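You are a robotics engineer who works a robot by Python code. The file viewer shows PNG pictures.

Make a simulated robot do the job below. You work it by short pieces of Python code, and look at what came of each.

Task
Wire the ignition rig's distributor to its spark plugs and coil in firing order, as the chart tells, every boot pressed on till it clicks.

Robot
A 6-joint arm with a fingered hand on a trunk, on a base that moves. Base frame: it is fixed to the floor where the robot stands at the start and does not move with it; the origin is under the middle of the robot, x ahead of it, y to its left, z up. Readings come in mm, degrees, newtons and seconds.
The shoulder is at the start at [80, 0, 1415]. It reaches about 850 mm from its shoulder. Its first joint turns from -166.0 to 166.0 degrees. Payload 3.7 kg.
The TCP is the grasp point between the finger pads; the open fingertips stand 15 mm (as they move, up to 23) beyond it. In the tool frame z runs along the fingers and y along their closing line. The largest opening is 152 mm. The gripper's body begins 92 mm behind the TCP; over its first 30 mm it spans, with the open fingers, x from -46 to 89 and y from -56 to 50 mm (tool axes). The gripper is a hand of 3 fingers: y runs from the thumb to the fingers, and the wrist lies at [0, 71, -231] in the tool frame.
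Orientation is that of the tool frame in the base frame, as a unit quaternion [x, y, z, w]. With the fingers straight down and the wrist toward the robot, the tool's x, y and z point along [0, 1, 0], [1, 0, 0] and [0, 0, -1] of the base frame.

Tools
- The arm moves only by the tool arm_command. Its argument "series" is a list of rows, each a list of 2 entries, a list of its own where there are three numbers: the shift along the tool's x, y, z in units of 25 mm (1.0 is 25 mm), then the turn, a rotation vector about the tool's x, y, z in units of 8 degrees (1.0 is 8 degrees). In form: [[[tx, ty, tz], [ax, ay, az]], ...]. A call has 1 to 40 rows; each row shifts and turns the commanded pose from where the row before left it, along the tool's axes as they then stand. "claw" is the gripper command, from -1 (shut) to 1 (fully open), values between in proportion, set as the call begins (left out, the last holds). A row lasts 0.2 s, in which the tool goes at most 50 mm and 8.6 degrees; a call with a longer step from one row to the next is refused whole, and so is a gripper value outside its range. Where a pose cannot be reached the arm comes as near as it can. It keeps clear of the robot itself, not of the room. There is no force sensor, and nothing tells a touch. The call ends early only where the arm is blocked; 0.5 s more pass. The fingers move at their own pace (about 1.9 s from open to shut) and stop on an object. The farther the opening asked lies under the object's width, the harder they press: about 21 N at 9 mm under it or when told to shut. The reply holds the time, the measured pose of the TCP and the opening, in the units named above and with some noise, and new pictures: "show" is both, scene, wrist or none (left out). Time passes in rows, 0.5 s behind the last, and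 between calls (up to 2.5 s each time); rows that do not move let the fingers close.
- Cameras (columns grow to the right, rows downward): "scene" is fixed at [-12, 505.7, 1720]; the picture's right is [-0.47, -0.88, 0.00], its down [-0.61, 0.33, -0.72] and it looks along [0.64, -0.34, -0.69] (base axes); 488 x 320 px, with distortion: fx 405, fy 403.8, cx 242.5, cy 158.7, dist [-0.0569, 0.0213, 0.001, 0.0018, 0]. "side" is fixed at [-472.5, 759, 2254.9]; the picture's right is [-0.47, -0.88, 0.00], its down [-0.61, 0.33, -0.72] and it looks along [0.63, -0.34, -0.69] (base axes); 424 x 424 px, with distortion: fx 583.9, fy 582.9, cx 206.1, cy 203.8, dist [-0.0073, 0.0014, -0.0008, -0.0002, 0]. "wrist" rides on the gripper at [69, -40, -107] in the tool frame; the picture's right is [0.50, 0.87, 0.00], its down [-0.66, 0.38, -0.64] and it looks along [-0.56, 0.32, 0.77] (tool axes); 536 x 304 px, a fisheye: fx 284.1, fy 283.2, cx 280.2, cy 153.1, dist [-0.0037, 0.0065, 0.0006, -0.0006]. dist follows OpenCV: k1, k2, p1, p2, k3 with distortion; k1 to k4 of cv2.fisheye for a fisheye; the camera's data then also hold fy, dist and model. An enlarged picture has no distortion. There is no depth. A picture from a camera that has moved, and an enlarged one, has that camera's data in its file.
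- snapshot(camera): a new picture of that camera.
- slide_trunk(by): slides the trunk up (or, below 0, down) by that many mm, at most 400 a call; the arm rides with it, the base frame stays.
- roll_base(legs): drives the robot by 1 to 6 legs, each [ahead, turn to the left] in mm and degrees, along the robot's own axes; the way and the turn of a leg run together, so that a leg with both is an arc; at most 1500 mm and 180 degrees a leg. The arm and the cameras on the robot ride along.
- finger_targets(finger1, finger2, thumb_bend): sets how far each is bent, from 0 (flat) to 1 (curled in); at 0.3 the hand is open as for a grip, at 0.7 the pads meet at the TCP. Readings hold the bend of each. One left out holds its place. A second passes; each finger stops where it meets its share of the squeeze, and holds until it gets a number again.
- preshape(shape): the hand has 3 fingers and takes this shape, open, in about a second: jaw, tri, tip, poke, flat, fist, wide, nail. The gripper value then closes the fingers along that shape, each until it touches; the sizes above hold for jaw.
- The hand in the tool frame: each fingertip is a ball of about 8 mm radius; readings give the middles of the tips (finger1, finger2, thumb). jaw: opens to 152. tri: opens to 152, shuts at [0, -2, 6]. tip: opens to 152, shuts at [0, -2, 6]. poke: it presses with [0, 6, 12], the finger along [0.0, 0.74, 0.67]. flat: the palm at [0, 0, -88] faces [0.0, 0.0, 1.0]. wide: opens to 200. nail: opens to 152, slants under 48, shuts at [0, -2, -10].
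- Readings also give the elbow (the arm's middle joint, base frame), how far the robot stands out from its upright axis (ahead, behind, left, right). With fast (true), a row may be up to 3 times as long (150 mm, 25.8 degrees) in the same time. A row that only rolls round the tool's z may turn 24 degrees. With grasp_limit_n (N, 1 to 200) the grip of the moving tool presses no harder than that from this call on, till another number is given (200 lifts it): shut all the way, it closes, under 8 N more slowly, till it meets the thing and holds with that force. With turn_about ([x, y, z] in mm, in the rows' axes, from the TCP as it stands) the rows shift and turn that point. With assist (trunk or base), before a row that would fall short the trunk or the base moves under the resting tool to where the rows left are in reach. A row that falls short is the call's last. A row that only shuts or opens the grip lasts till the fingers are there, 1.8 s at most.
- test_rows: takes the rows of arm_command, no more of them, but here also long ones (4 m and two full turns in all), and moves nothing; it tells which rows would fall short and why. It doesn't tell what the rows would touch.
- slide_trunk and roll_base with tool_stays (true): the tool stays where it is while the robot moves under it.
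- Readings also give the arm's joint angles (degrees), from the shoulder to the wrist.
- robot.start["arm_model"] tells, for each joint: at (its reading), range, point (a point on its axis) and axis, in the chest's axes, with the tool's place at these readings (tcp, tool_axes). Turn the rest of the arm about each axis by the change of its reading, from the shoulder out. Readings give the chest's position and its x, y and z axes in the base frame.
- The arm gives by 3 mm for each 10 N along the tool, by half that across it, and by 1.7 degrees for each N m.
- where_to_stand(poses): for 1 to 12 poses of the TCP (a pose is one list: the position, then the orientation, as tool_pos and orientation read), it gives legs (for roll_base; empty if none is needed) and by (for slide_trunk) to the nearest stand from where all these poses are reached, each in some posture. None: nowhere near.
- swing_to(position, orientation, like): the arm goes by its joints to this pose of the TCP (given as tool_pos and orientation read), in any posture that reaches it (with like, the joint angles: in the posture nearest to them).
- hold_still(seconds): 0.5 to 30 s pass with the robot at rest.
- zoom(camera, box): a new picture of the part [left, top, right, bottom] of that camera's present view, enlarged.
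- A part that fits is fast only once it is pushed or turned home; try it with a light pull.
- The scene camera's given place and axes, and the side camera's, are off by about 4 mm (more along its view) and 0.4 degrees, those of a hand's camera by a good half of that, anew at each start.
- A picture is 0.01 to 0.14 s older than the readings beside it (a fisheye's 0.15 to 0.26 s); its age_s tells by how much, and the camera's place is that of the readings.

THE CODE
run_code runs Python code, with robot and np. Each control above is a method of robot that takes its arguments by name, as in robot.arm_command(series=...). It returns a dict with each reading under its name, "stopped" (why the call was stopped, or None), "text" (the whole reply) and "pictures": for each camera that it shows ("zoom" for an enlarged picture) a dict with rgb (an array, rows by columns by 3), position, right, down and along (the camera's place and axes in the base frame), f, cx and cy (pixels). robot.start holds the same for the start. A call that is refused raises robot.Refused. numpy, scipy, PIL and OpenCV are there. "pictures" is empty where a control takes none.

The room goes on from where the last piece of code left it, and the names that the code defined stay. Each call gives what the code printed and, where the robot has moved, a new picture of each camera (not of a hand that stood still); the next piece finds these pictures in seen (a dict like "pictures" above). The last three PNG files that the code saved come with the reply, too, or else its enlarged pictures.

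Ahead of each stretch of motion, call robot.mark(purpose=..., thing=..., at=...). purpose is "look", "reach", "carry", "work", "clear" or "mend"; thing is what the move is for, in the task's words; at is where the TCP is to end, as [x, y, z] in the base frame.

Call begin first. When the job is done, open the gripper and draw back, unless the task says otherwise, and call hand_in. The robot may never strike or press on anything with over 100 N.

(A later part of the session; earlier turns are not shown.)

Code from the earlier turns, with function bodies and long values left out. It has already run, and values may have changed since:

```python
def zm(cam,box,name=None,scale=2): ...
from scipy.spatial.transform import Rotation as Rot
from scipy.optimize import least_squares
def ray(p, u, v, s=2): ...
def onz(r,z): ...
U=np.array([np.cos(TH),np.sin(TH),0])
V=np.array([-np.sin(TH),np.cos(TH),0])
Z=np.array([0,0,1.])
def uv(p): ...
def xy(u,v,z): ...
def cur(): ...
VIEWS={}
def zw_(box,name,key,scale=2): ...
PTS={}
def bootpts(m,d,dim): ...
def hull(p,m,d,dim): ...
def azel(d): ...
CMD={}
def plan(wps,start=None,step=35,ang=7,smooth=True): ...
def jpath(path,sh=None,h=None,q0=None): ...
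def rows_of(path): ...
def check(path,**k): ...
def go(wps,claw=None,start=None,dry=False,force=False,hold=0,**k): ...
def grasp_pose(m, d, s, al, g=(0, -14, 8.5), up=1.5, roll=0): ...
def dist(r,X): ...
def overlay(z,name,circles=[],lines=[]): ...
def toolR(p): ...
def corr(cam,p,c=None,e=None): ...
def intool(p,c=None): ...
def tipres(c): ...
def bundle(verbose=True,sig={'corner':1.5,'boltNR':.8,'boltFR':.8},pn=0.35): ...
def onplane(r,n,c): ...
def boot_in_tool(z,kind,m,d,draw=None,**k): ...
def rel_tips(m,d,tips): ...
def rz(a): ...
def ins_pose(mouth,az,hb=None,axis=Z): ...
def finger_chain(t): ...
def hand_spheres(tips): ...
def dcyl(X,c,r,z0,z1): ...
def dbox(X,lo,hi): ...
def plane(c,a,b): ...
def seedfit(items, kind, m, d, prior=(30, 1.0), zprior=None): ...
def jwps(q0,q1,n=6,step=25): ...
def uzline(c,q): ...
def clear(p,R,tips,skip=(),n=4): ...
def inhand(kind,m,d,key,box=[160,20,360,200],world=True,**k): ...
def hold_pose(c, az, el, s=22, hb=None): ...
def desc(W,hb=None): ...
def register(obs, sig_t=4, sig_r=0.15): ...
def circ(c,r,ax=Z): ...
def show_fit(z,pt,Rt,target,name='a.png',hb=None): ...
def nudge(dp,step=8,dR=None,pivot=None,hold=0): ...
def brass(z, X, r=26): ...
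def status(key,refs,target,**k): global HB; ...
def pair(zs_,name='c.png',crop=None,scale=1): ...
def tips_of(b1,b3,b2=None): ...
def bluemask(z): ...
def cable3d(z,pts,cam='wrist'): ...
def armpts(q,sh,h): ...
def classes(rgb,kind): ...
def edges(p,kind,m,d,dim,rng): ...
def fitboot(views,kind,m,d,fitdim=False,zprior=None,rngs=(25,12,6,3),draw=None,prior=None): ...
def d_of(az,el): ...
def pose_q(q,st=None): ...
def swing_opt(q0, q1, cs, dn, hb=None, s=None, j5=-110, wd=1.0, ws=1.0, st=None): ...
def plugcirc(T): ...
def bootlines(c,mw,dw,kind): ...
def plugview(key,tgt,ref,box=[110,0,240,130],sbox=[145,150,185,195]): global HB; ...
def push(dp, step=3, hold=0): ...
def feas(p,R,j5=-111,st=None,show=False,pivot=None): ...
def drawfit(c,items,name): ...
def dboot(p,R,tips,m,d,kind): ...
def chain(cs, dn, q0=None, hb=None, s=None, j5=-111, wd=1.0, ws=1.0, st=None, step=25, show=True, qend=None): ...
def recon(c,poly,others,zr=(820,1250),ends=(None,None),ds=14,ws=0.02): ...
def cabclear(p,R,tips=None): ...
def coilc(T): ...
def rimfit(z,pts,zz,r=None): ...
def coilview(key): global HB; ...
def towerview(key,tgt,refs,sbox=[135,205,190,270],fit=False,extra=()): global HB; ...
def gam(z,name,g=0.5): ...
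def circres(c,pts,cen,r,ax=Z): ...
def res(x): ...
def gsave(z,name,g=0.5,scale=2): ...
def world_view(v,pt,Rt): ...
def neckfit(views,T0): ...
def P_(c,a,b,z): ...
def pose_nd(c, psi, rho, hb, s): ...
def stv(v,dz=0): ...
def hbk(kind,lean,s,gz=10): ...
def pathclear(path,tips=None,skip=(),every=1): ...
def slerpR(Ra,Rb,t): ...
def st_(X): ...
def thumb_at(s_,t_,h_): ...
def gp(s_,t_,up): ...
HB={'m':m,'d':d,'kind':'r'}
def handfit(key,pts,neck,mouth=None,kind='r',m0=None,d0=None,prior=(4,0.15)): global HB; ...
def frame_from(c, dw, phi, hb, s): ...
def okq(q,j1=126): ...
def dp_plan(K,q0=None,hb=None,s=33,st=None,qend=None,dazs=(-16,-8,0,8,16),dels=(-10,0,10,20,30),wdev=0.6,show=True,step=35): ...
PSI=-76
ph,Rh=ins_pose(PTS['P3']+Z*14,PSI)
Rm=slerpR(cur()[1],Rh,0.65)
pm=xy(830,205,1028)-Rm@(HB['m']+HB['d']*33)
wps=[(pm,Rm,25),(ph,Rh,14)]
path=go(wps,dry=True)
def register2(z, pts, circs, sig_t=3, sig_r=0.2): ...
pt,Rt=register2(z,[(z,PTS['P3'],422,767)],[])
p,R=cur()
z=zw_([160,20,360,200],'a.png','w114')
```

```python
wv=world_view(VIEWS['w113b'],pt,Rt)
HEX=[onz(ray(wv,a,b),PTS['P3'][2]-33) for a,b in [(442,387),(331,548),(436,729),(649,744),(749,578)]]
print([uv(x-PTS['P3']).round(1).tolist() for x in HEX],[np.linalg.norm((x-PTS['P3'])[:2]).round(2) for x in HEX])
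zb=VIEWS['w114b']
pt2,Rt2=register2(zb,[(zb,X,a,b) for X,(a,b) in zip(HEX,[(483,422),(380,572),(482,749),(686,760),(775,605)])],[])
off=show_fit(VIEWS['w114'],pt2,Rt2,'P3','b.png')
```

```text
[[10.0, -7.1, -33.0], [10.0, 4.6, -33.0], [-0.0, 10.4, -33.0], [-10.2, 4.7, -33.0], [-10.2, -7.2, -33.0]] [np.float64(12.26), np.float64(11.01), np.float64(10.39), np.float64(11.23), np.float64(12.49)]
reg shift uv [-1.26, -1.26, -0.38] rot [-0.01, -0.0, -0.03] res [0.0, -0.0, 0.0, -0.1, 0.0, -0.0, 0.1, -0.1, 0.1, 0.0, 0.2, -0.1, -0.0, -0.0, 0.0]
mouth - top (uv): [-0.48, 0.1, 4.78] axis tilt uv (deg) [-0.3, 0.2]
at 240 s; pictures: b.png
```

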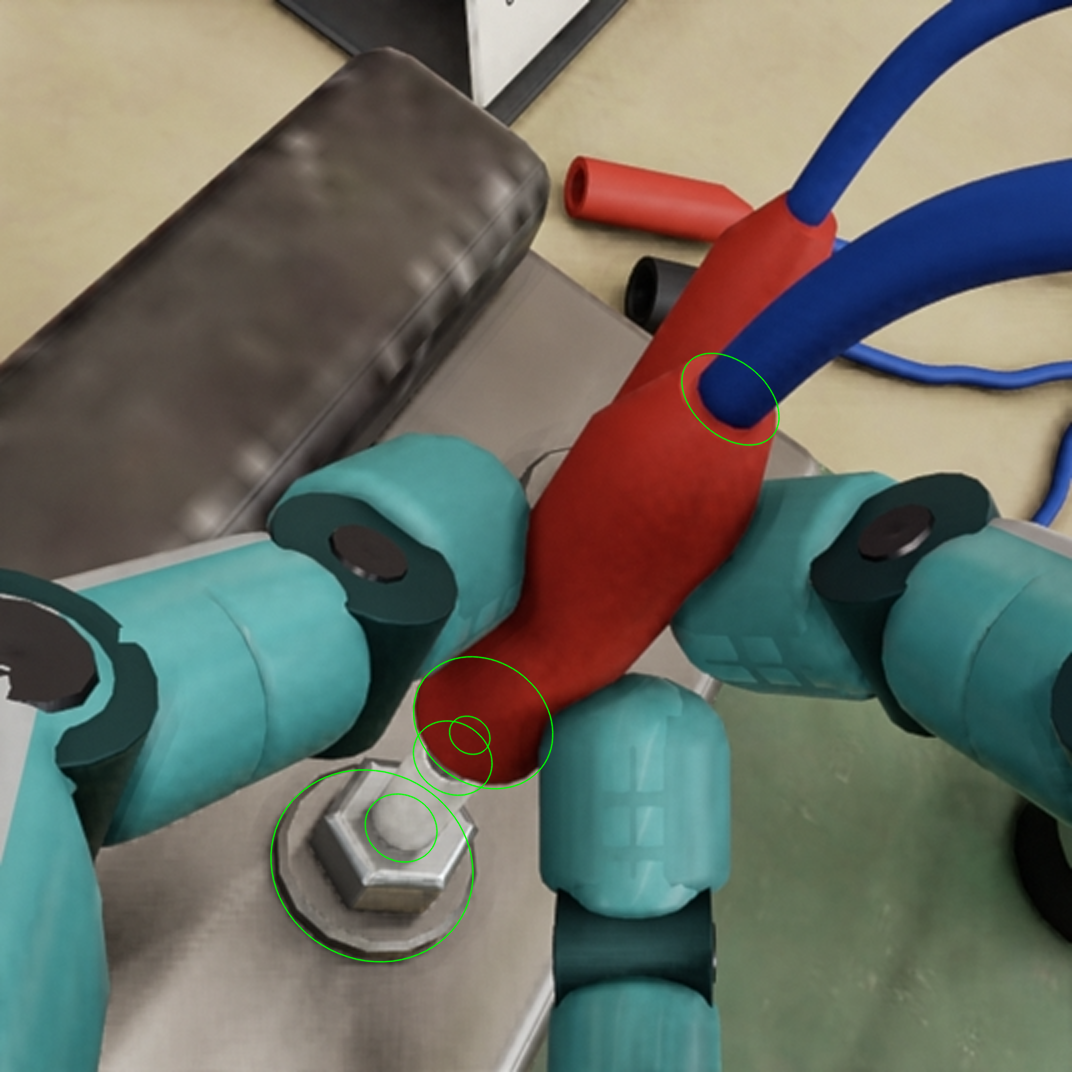

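```python
push(-Z*20+U*0.6,step=4)
z=zw_([160,20,360,200],'a.png','w115'); zb=zw_([200,110,270,190],'c.png','w115b'); s=zm('scene',[100,165,160,225],'b.png')
```

```text
rows 6 nan 0 min [  73.   19.   54.  -83.  -53. -163.] max [  73.   21.   62.  -79.  -52. -156.] end [  73.   21.   54.  -83.  -52. -156.] maxstep 1.0
t 241.8 stop None pos [712.8, 455.2, 977.8] uv [824.2  189.71 977.8 ] q [72.2, 20.6, 0.0, 54.9, -82.7, -52.4, -156.7] bend [0.68, 0.68, 0.67] tips [[10.9, 7.1, 4.9], [-9.9, 6.3, 5.9], [0.2, -21.4, 9.6]] w 14.9 chest [256.7, 270.1, 1465.7] base [256.8, 271.6, 111.6]
   err uv [-1.46, 3.4, 0.8] rot(tool) [-0.04, 0.13, -0.03]
at 243 s; pictures: scene, wrist, side, a.png, c.png, b.png
```

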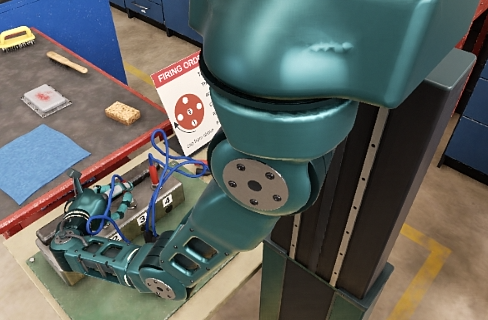

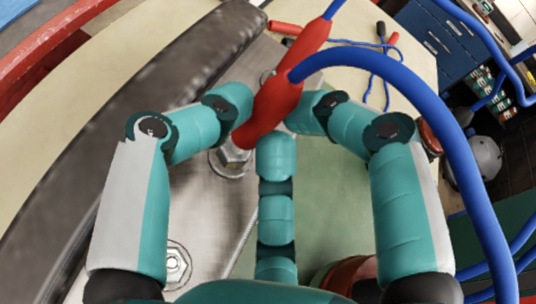

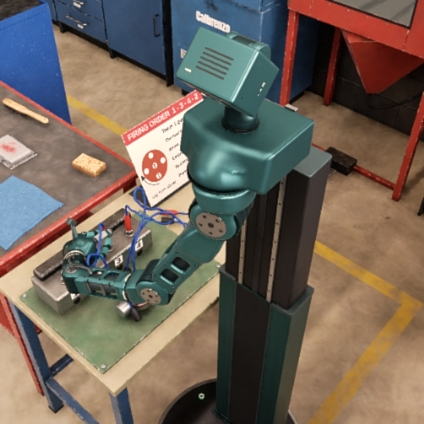

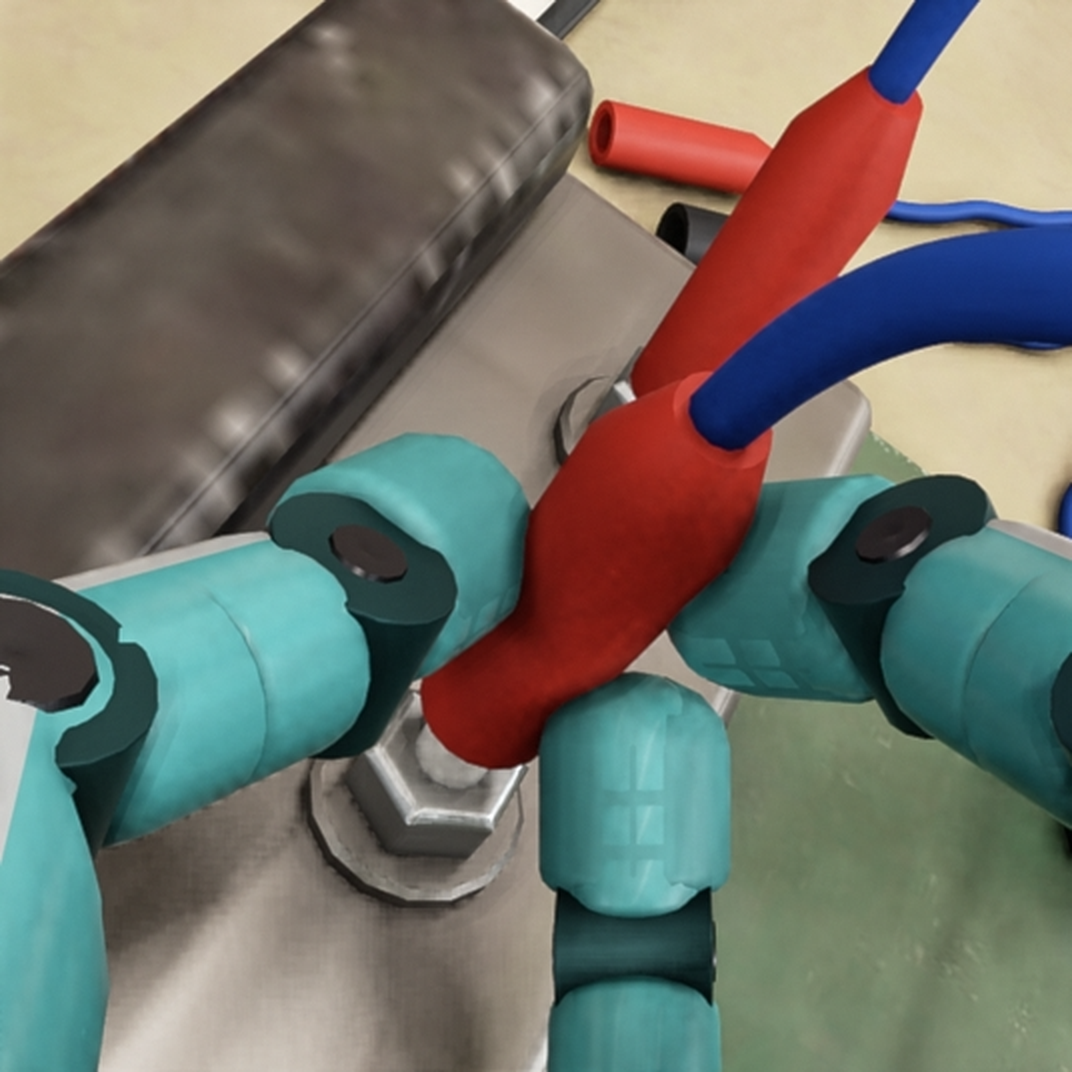

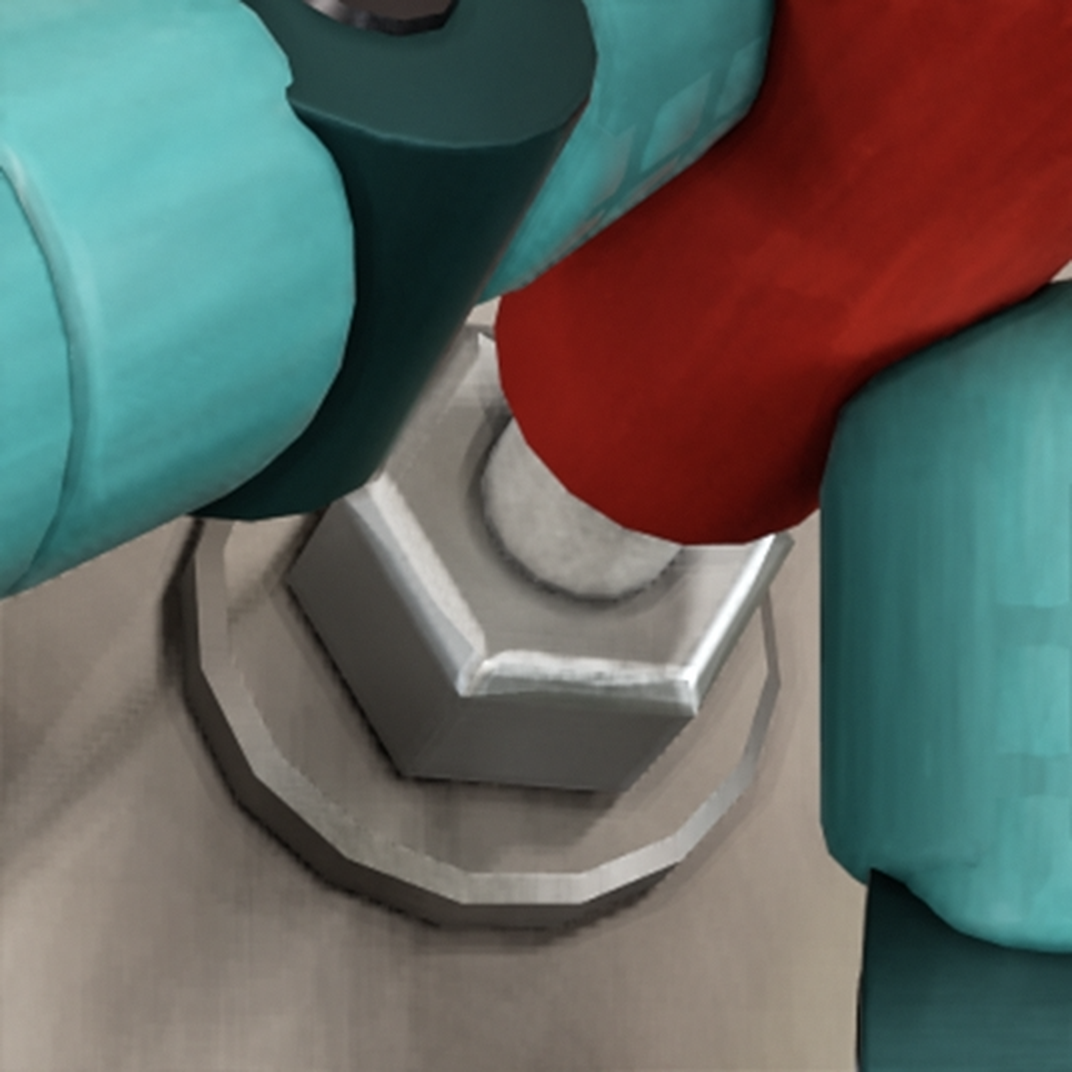

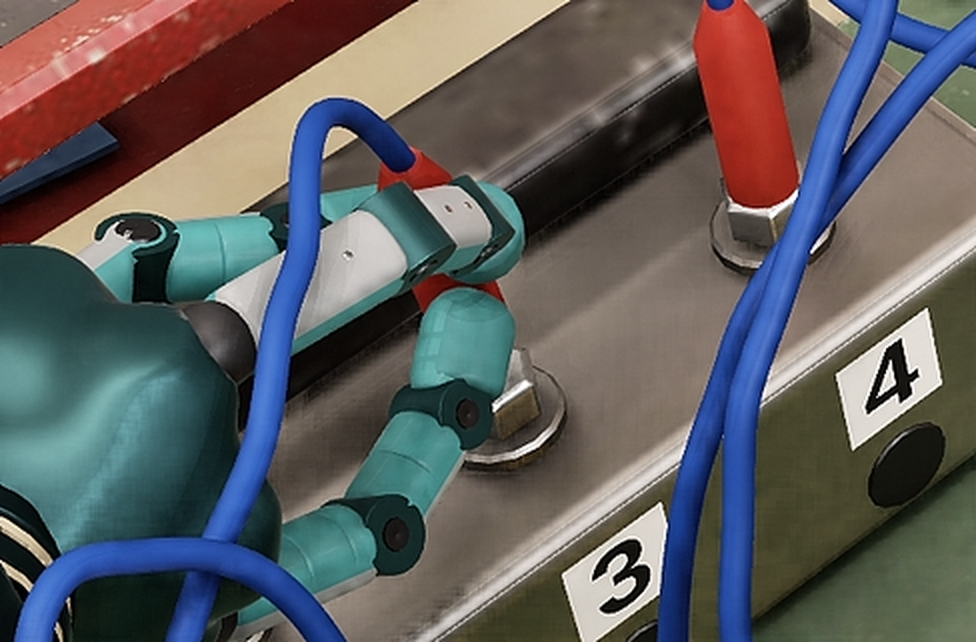

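```python
zb=VIEWS['w115b']
pt2,Rt2=register2(zb,[(zb,X,a,b) for X,(a,b) in zip(HEX[1:],[(342,497),(460,696),(694,714),(795,541)])],[])
handfit('w115',[(421,685),(425,718),(445,750),(475,766),(505,767),(530,760),(698,373),(590,424),(772,435),(762,485)],(724,420))
off=show_fit(VIEWS['w115'],pt2,Rt2,'P3','b.png')
print('grip point offset',uv(pt2+Rt2@(HB['m']+HB['d']*33)-PTS['P3']))
s2=zm('side',[60,200,180,340],'c.png')
```

```text
reg shift uv [-1.63, -1.59, 0.16] rot [0.0, -0.01, -0.02] res [0.1, -0.1, 0.0, -0.0, -0.1, 0.1, -0.1, 0.1, -0.1, 0.0, 0.0, -0.0]
m [-28.1  -5.3  26.4] d [0.893, -0.039, -0.448] lean 26.6 yaw -2.5 e 0.43 [[43.9, 14.3, -1.7], [24.9, 16.2, -10.1], [33.4, 15.0, -2.3]]
mouth - top (uv): [0.12, -1.21, -15.3] axis tilt uv (deg) [-1.4, 5.1]
grip point offset [-0.67  1.73 17.56]
at 243 s; pictures: a.png, b.png, c.png
```

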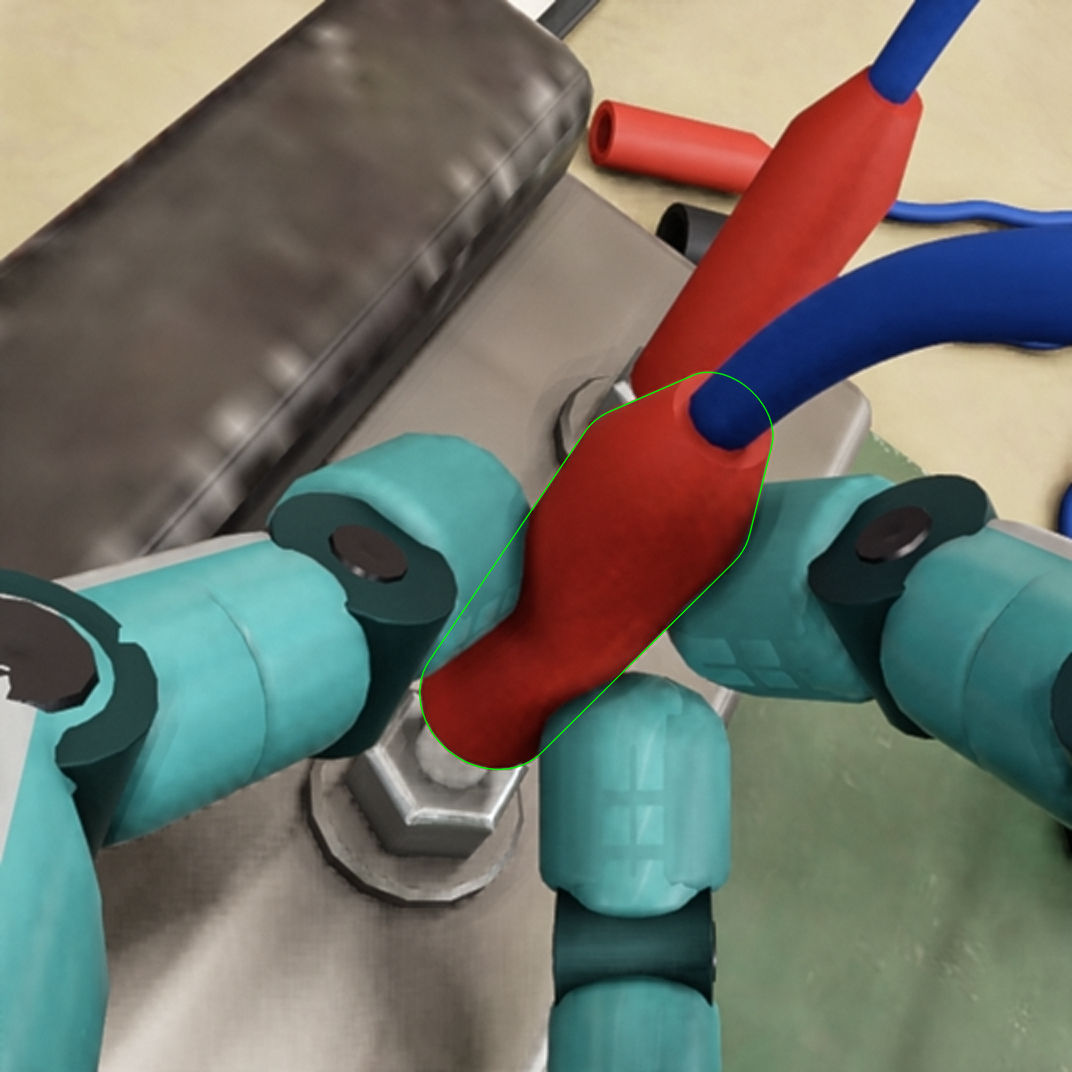

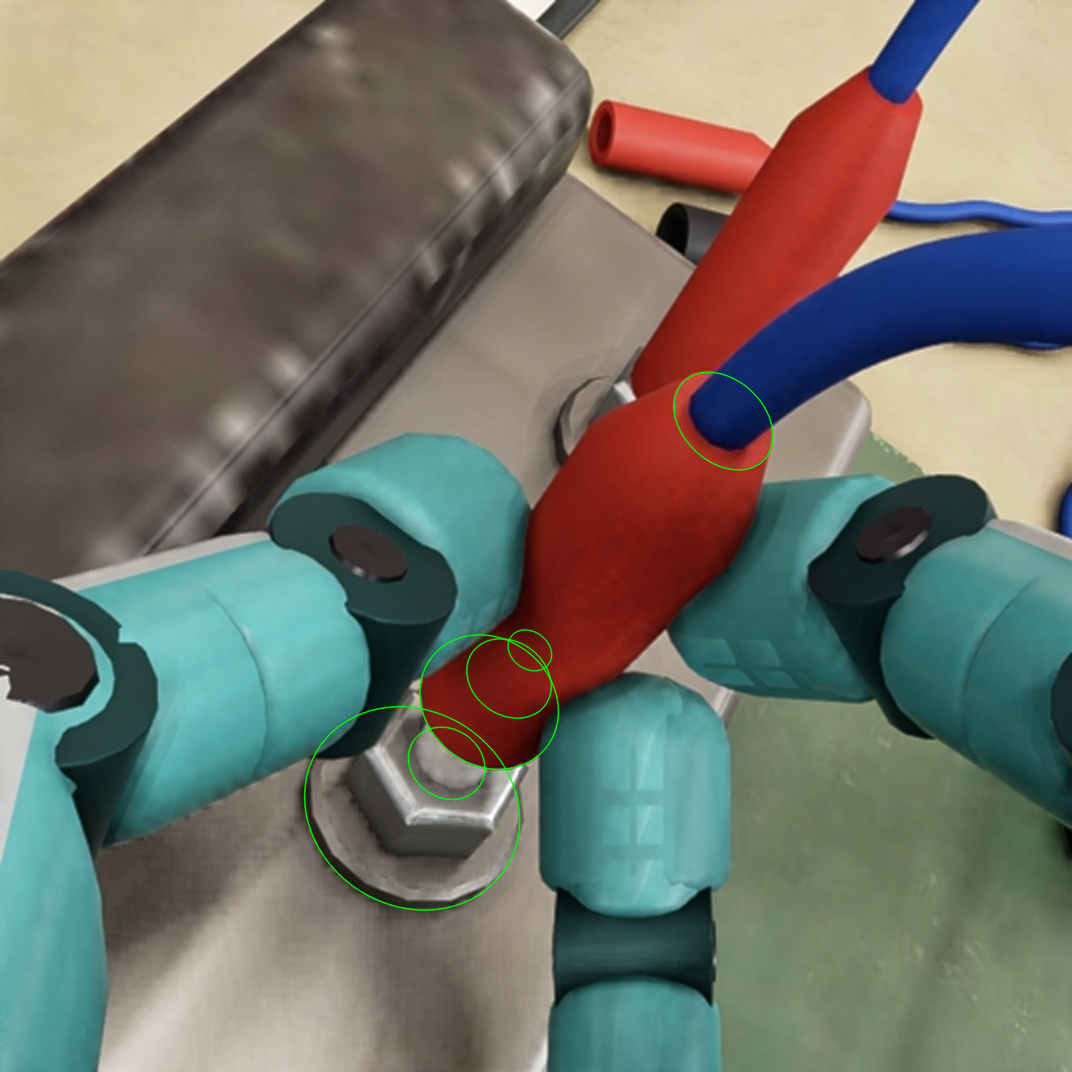

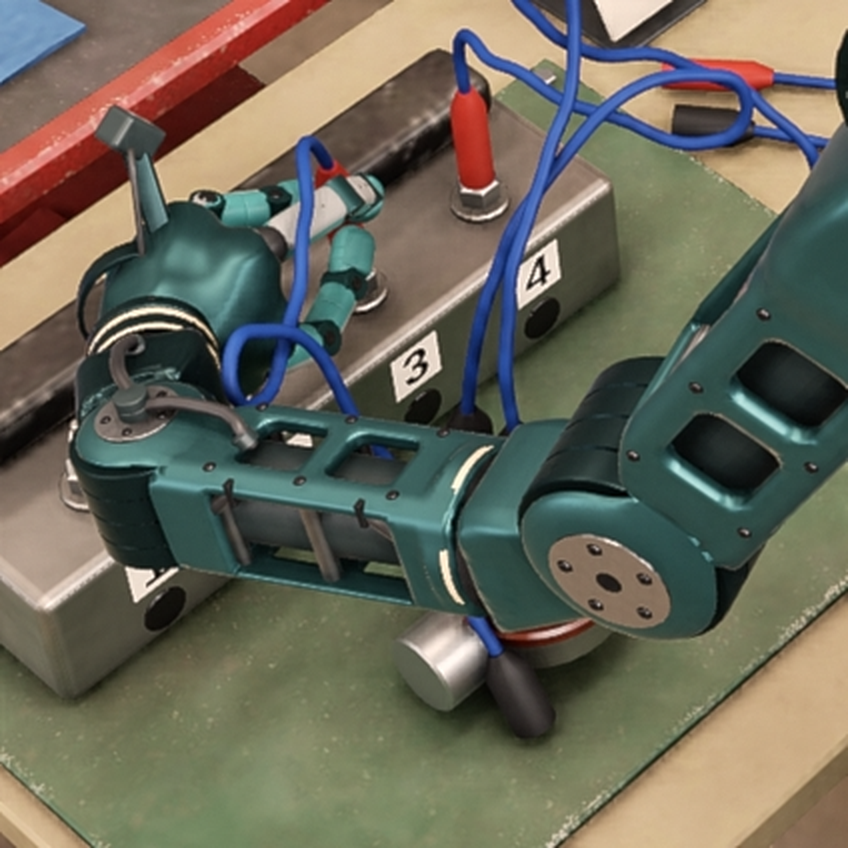

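```python
push(-Z*3+U*0.8-V*2.8,step=3)
push(-Z*15,step=3)
z=zw_([160,20,360,200],'a.png','w116'); zb=zw_([200,105,280,190],'c.png','w116b'); s=zm('scene',[100,165,160,225],'b.png')
```

```text
rows 2 nan 0 min [  73.   21.   53.  -84.  -52. -156.] max [  73.   21.   54.  -83.  -51. -155.] end [  73.   21.   53.  -84.  -51. -155.] maxstep 1.0
t 243.6 stop None pos [713.0, 452.6, 977.0] uv [823.51 187.2  977.  ] q [72.4, 20.8, 0.0, 54.1, -83.1, -52.2, -156.0] bend [0.68, 0.68, 0.67] tips [[10.9, 7.1, 4.9], [-9.9, 6.3, 5.9], [0.2, -21.4, 9.6]] w 14.9 chest [254.1, 266.7, 1465.8] base [256.8, 271.7, 111.7]
   err uv [-2.94, 3.68, 3.0] rot(tool) [-0.04, 0.13, -0.03]
rows 5 nan 0 min [  73.   22.   45.  -88.  -51. -154.] max [  73.   24.   52.  -84.  -51. -148.] end [  73.   24.   45.  -88.  -51. -148.] maxstep 2.0
t 245.2 stop None pos [713.2, 452.5, 967.0] uv [823.67 187.04 967.  ] q [72.5, 22.6, 0.0, 48.1, -86.8, -52.0, -150.7] bend [0.66, 0.66, 0.67] tips [[11.8, 6.5, 8.1], [-12.3, 7.3, 8.1], [-0.1, -19.2, 9.4]] w 15.0 chest [253.6, 269.3, 1466.5] base [256.8, 271.6, 111.6]
   err uv [-2.79, 3.52, 8.0] rot(tool) [-0.15, 0.64, 0.08]
at 245 s; pictures: scene, wrist, side, a.png, c.png, b.png
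```

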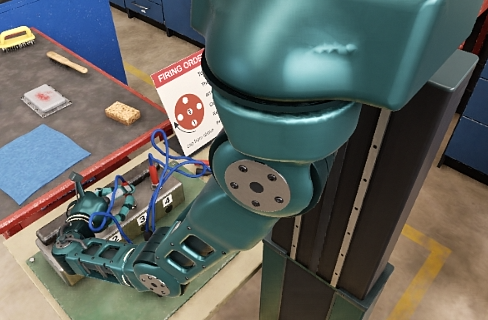

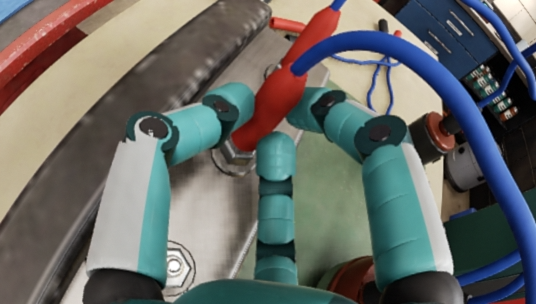

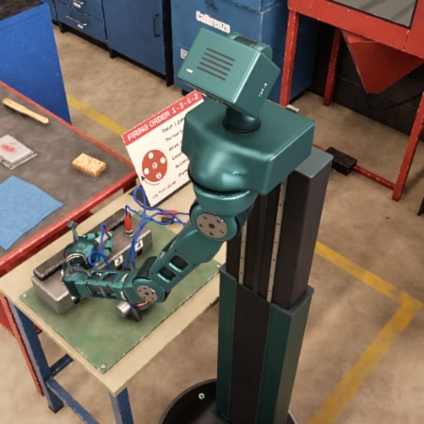

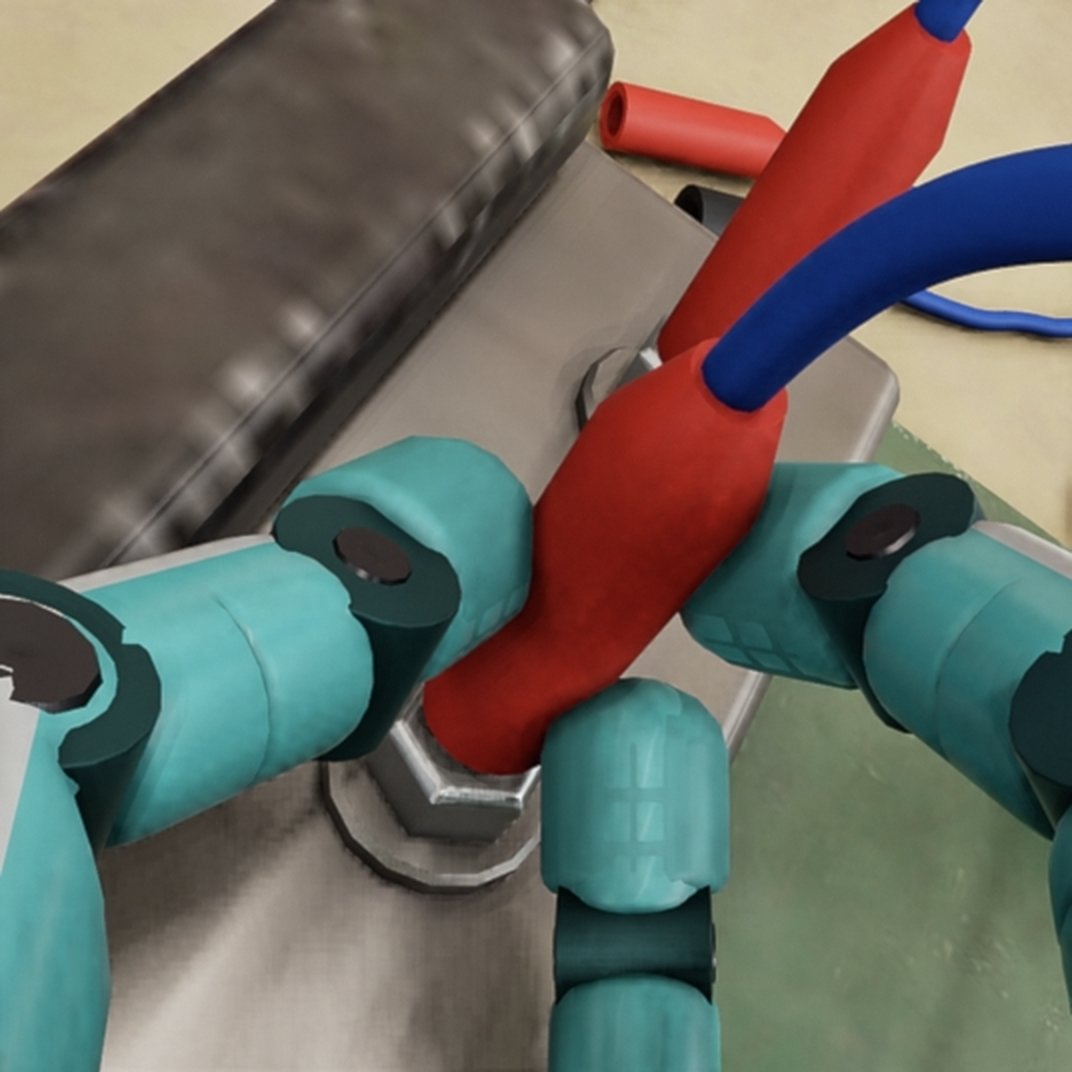

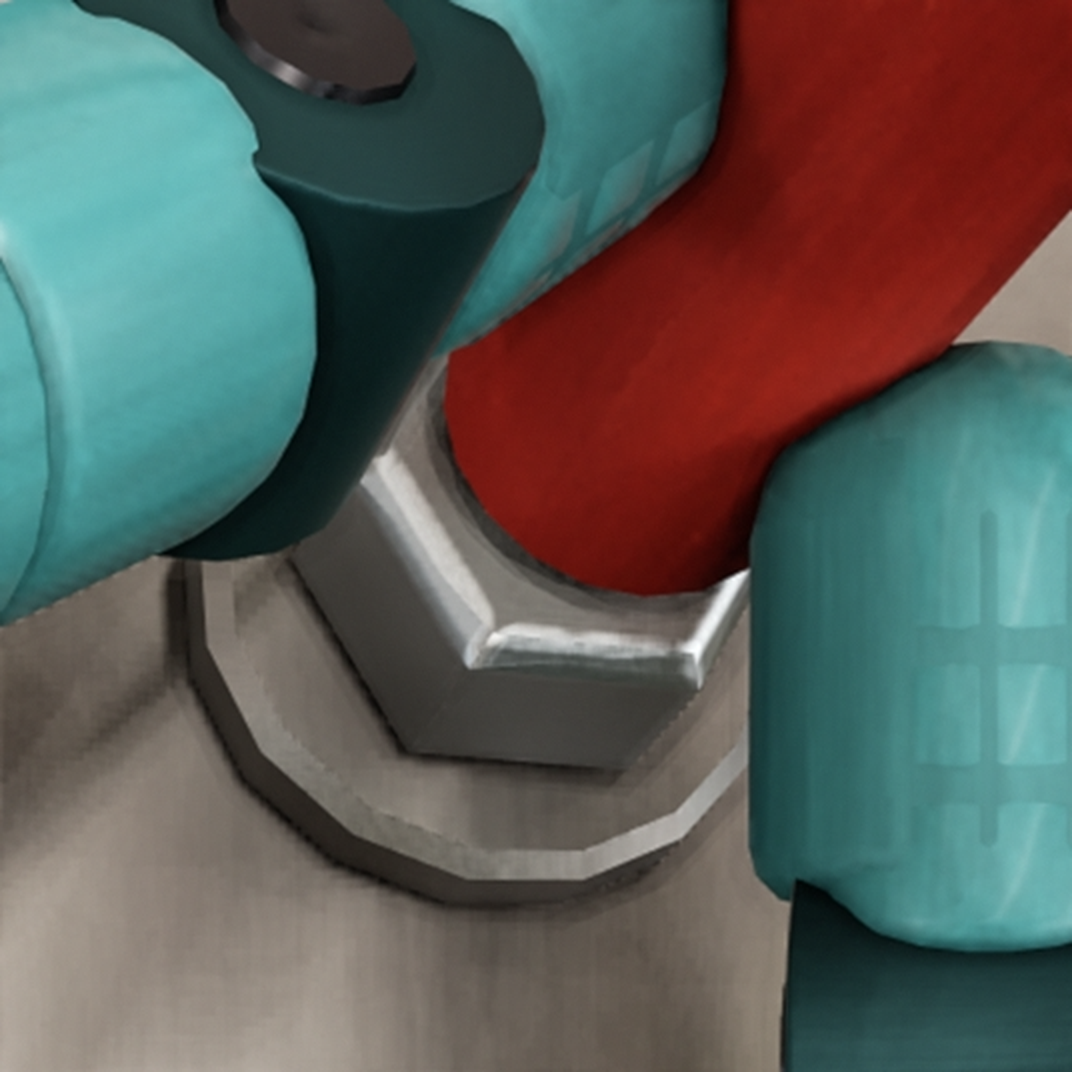

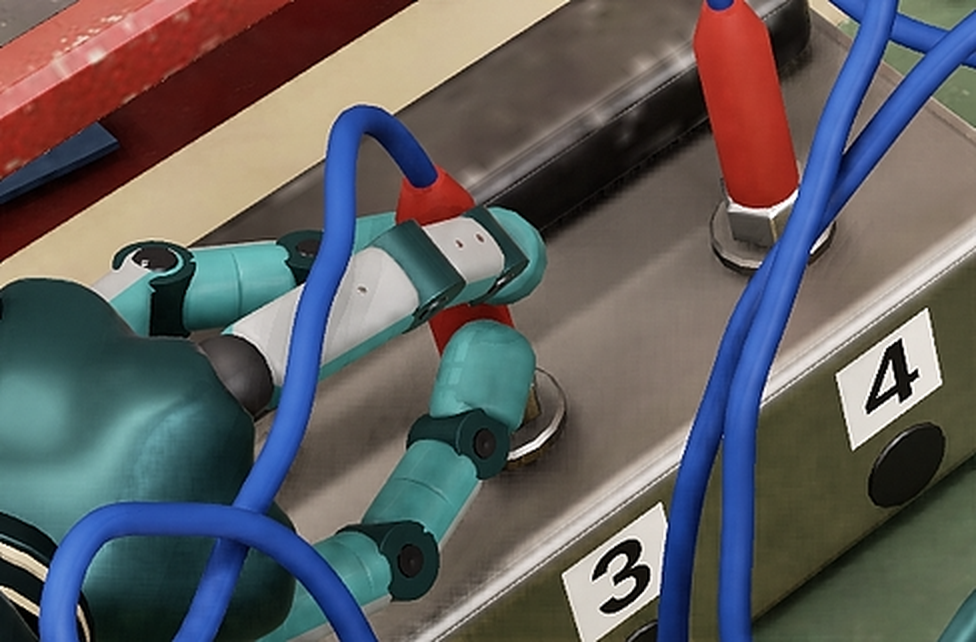

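```python
def hexgap(key,corners,rim,HEXp,tgt):
    zb=VIEWS[key]; pt2,Rt2=register2(zb,[(zb,X,a,b) for X,(a,b) in zip(HEXp,corners)],[])
    wv=world_view(zb,pt2,Rt2); hc=HC[tgt]
    r_=least_squares(lambda x:circres(wv,rim,hc+Z*x[0],9.15),[3.]); print('gap above hex plane',r_.x.round(2),r_.fun.round(1))
    return pt2,Rt2
A=np.array([x[:2] for x in HEX]); cc=least_squares(lambda x:np.linalg.norm(A-x[:2],axis=1)-x[2],[*A.mean(0),11]).x; print(cc[2])
HC={'P3':np.array([cc[0],cc[1],HEX[0][2]])}
pt2,Rt2=hexgap('w116b',[(468,669),(699,688)],[(446,370),(447,430),(475,500),(530,555),(590,585),(650,595),(705,590)],HEX[2:4],'P3')
print('tcp true z',pt2[2],'raw depth',(pt2+Rt2@HB['m']-PTS['P3'])[2])
```

```text
11.690698437927843
reg shift uv [-0.55, -0.46, -0.47] rot [0.0, -0.0, -0.01] res [0.0, -0.1, 0.1, -0.0, 0.1, -0.1]
gap above hex plane [7.65] [ 0.1  0.   0.1  0.  -0.1 -0.1 -0.1]
tcp true z 966.5278243684703 raw depth -26.587435739241755
at 245 s; pictures: none, as the robot has not moved
```

```python
push(-Z*8,step=2.7)
z=zw_([160,20,360,200],'a.png','w117'); zb=zw_([200,105,280,190],'c.png','w117b'); s=zm('scene',[100,165,160,225],'b.png')
```

```text
rows 3 nan 0 min [  73.   24.   40.  -91.  -51. -148.] max [  73.   25.   45.  -88.  -51. -144.] end [  73.   25.   40.  -91.  -51. -144.] maxstep 2.0
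t 246.5 stop None pos [714.9, 451.9, 960.0] uv [825.07 185.9  960.  ] q [72.5, 24.2, 0.0, 43.3, -89.4, -52.1, -146.7] bend [0.67, 0.67, 0.67] tips [[11.8, 6.5, 8.1], [-11.4, 7.1, 7.8], [-0.1, -19.2, 9.4]] w 14.7 chest [251.3, 268.1, 1465.3] base [256.8, 271.7, 111.6]
   err uv [-1.39, 2.39, 9.0] rot(tool) [-0.08, 0.86, 0.19]
at 246 s; pictures: scene, wrist, side, a.png, c.png, b.png
```

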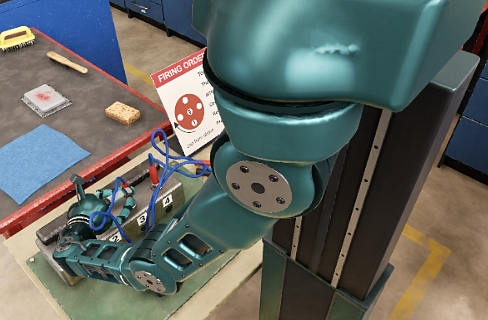

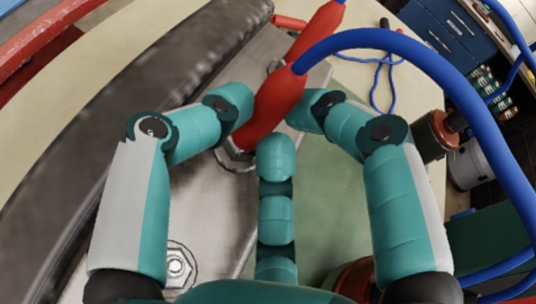

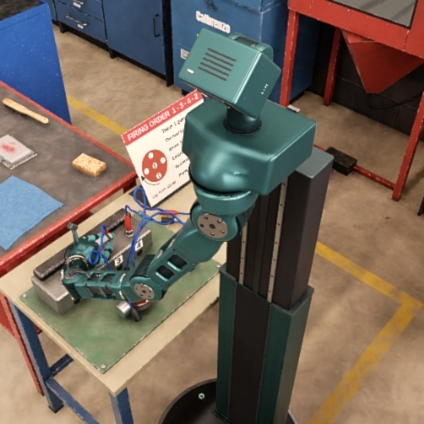

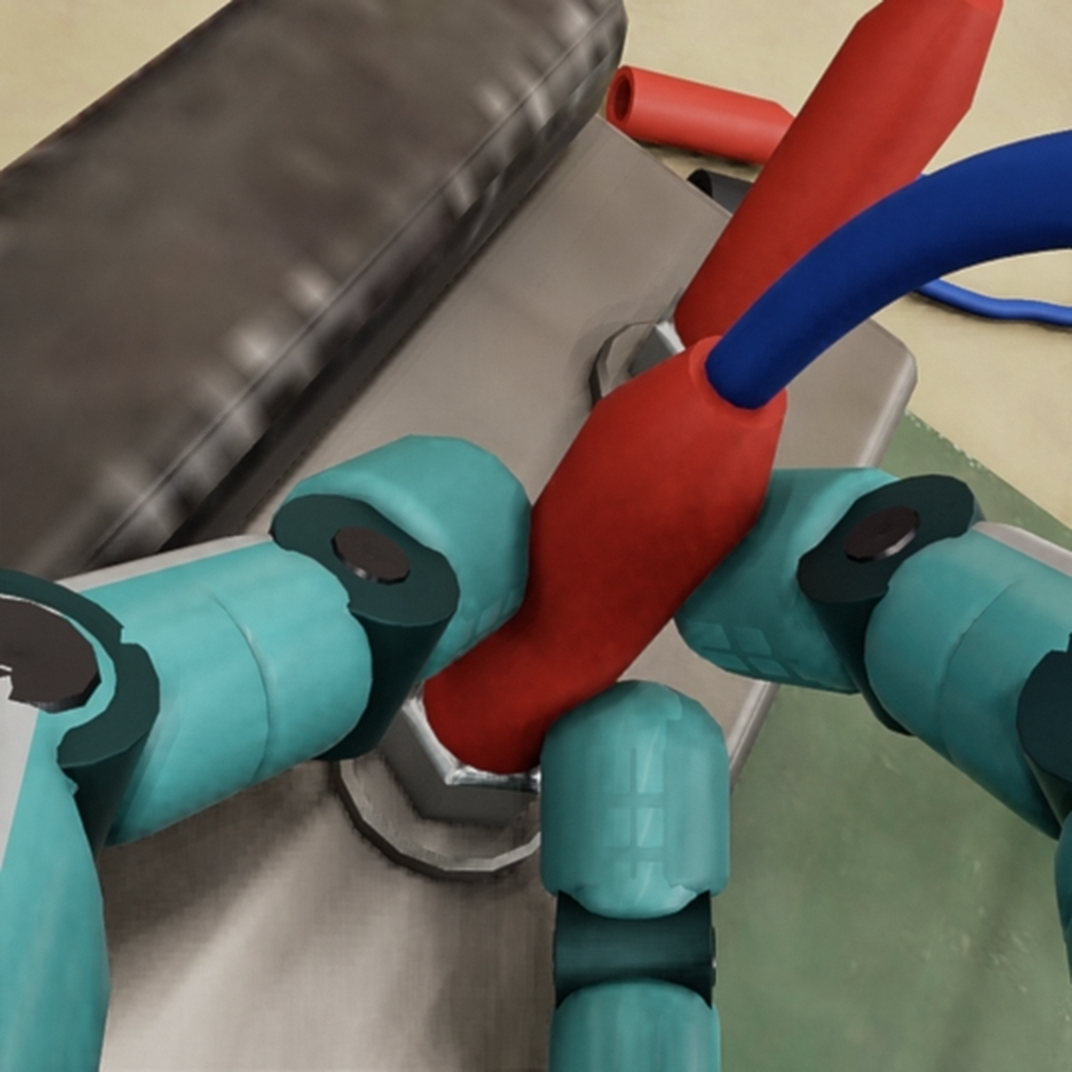

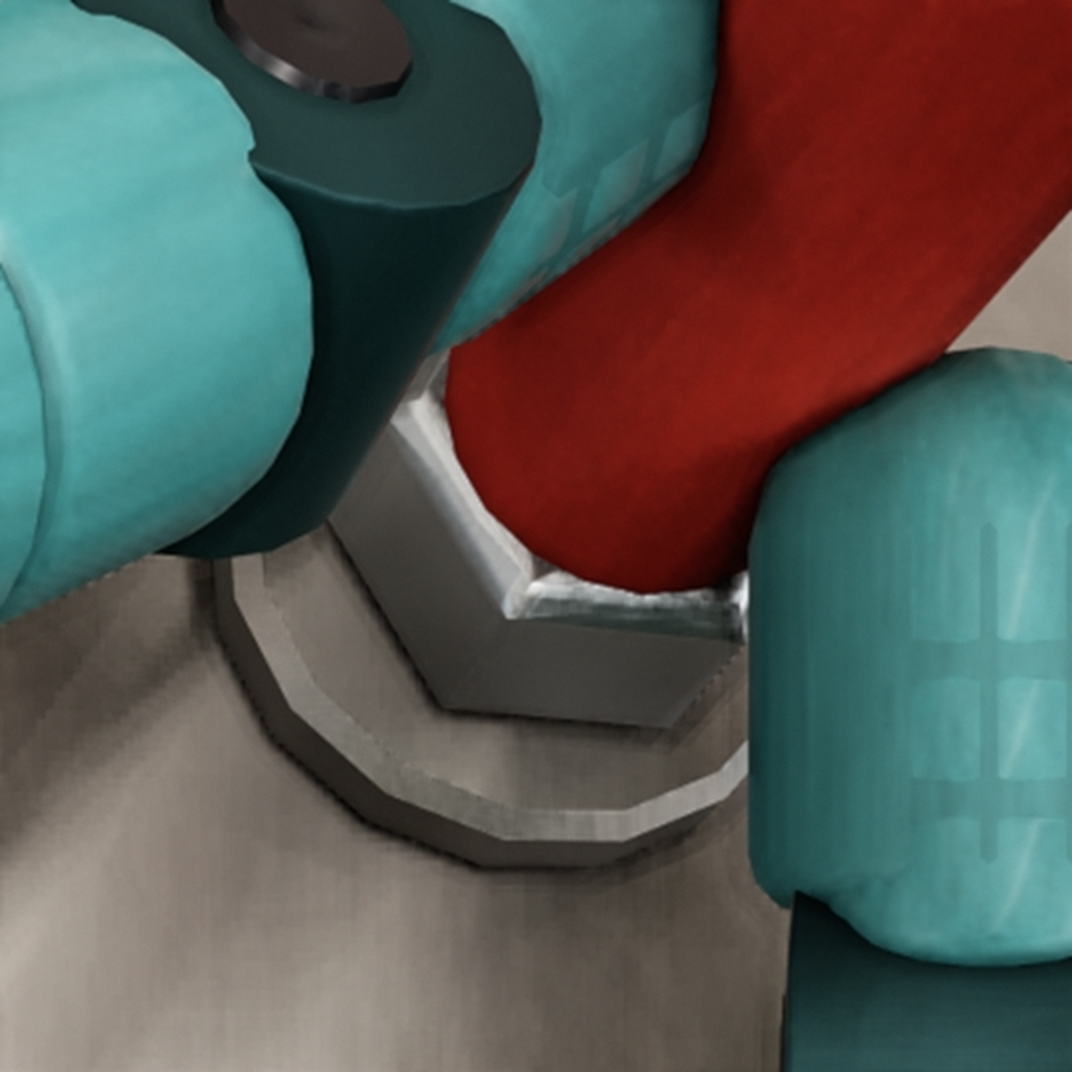

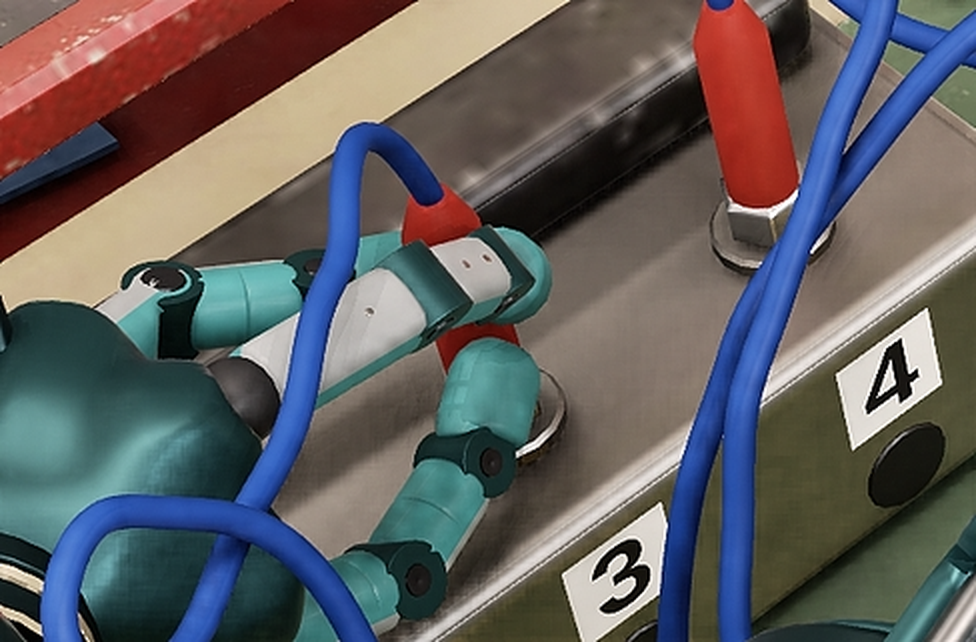

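```python
pt2,Rt2=hexgap('w117b',[(506,618),(745,643)],[(448,370),(449,430),(477,500),(532,555),(590,583),(650,593),(705,588)],HEX[2:4],'P3')
c=corr('scene',s)
for nm,px in (('P3',(428,196)),):
    o,dd=ray(c,*px); T=PTS[nm]; t=((T-o)[:2]@dd[:2])/(dd[:2]@dd[:2]); X=o+dd*t; print(nm,uv(X-T))
s4=zm('scene',[140,155,170,185],'a.png')
```

```text
reg shift uv [-1.93, 0.02, -0.86] rot [0.0, 0.0, -0.0] res [-0.1, -0.1, 0.0, 0.0, 0.1, -0.0]
gap above hex plane [1.87] [ 0.   0.   0.2  0.1 -0.1 -0.2 -0.2]
P3 [ 0.55  1.22 34.01]
at 246 s; pictures: a.png
```

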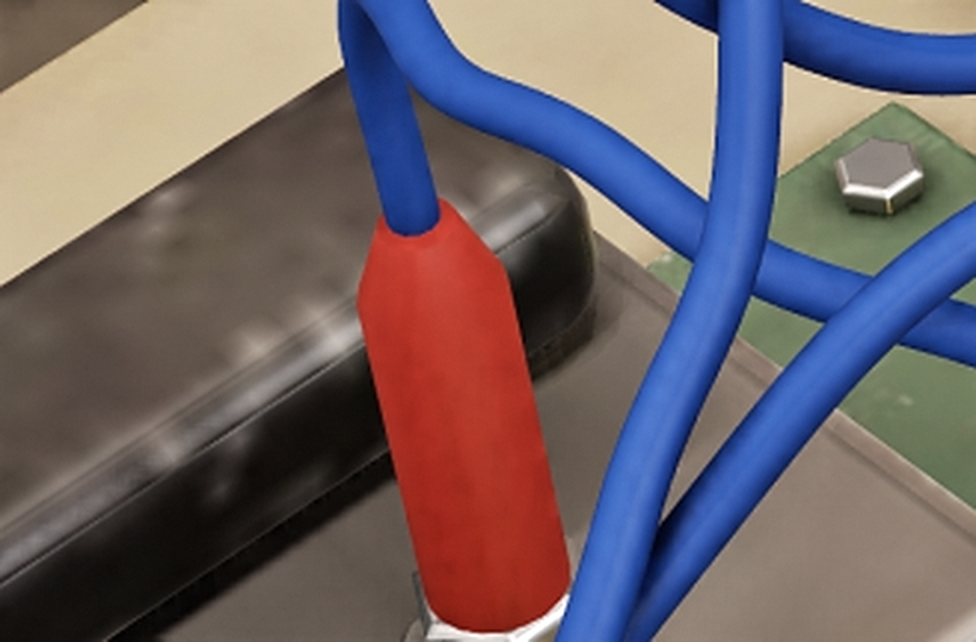

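```python
o,dd=ray(corr('scene',s4),412,218); T=PTS['P4']; t=((T-o)[:2]@dd[:2])/(dd[:2]@dd[:2]); print('P4 neck',uv(o+dd*t-T))
push(-Z*2.5,step=2.5)
zb=zw_([200,105,280,190],'a.png','w118b')
robot.mark(purpose='work',thing='light pull on plug 3 boot',at=(CMD['p']+Z*15).tolist())
push(Z*15,step=4,hold=1)
zb=zw_([200,105,280,190],'c.png','w119b'); s=zm('scene',[100,165,160,225],'b.png')
```

```text
P4 neck [ 0.16  0.28 35.23]
rows 1 nan 0 min [  73.   26.   38.  -92.  -51. -144.] max [  73.   26.   40.  -91.  -51. -142.] end [  73.   26.   38.  -92.  -51. -142.] maxstep 2.0
t 247.1 stop None pos [714.2, 451.3, 958.5] uv [824.21 185.57 958.5 ] q [72.5, 24.4, 0.0, 42.7, -89.9, -52.1, -146.1] bend [0.66, 0.67, 0.67] tips [[13.4, 7.3, 6.6], [-11.4, 7.1, 7.8], [0.3, -21.2, 8.7]] w 15.8 chest [251.2, 268.1, 1465.3] base [256.8, 271.6, 111.6]
   err uv [-2.25, 2.06, 10.0] rot(tool) [-0.01, 1.03, 0.18]
rows 4 nan 0 min [  73.   24.   38.  -92.  -51. -150.] max [  73.   26.   46.  -87.  -51. -142.] end [  73.   24.   46.  -87.  -51. -150.] maxstep 2.0
t 248.4 stop None pos [714.5, 452.7, 960.8] uv [824.96 186.79 960.8 ] q [72.7, 22.0, 0.0, 49.0, -85.7, -51.4, -151.2] bend [0.67, 0.67, 0.67] tips [[10.4, 7.0, 6.3], [-11.4, 7.1, 7.8], [-0.3, -20.8, 10.4]] w 14.7 chest [257.0, 270.2, 1464.9] base [256.8, 271.7, 111.7]
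   err uv [-1.5, 3.27, -2.7] rot(tool) [-0.04, -0.28, -0.15]
at 248 s; pictures: scene, wrist, side, a.png, c.png, b.png
```

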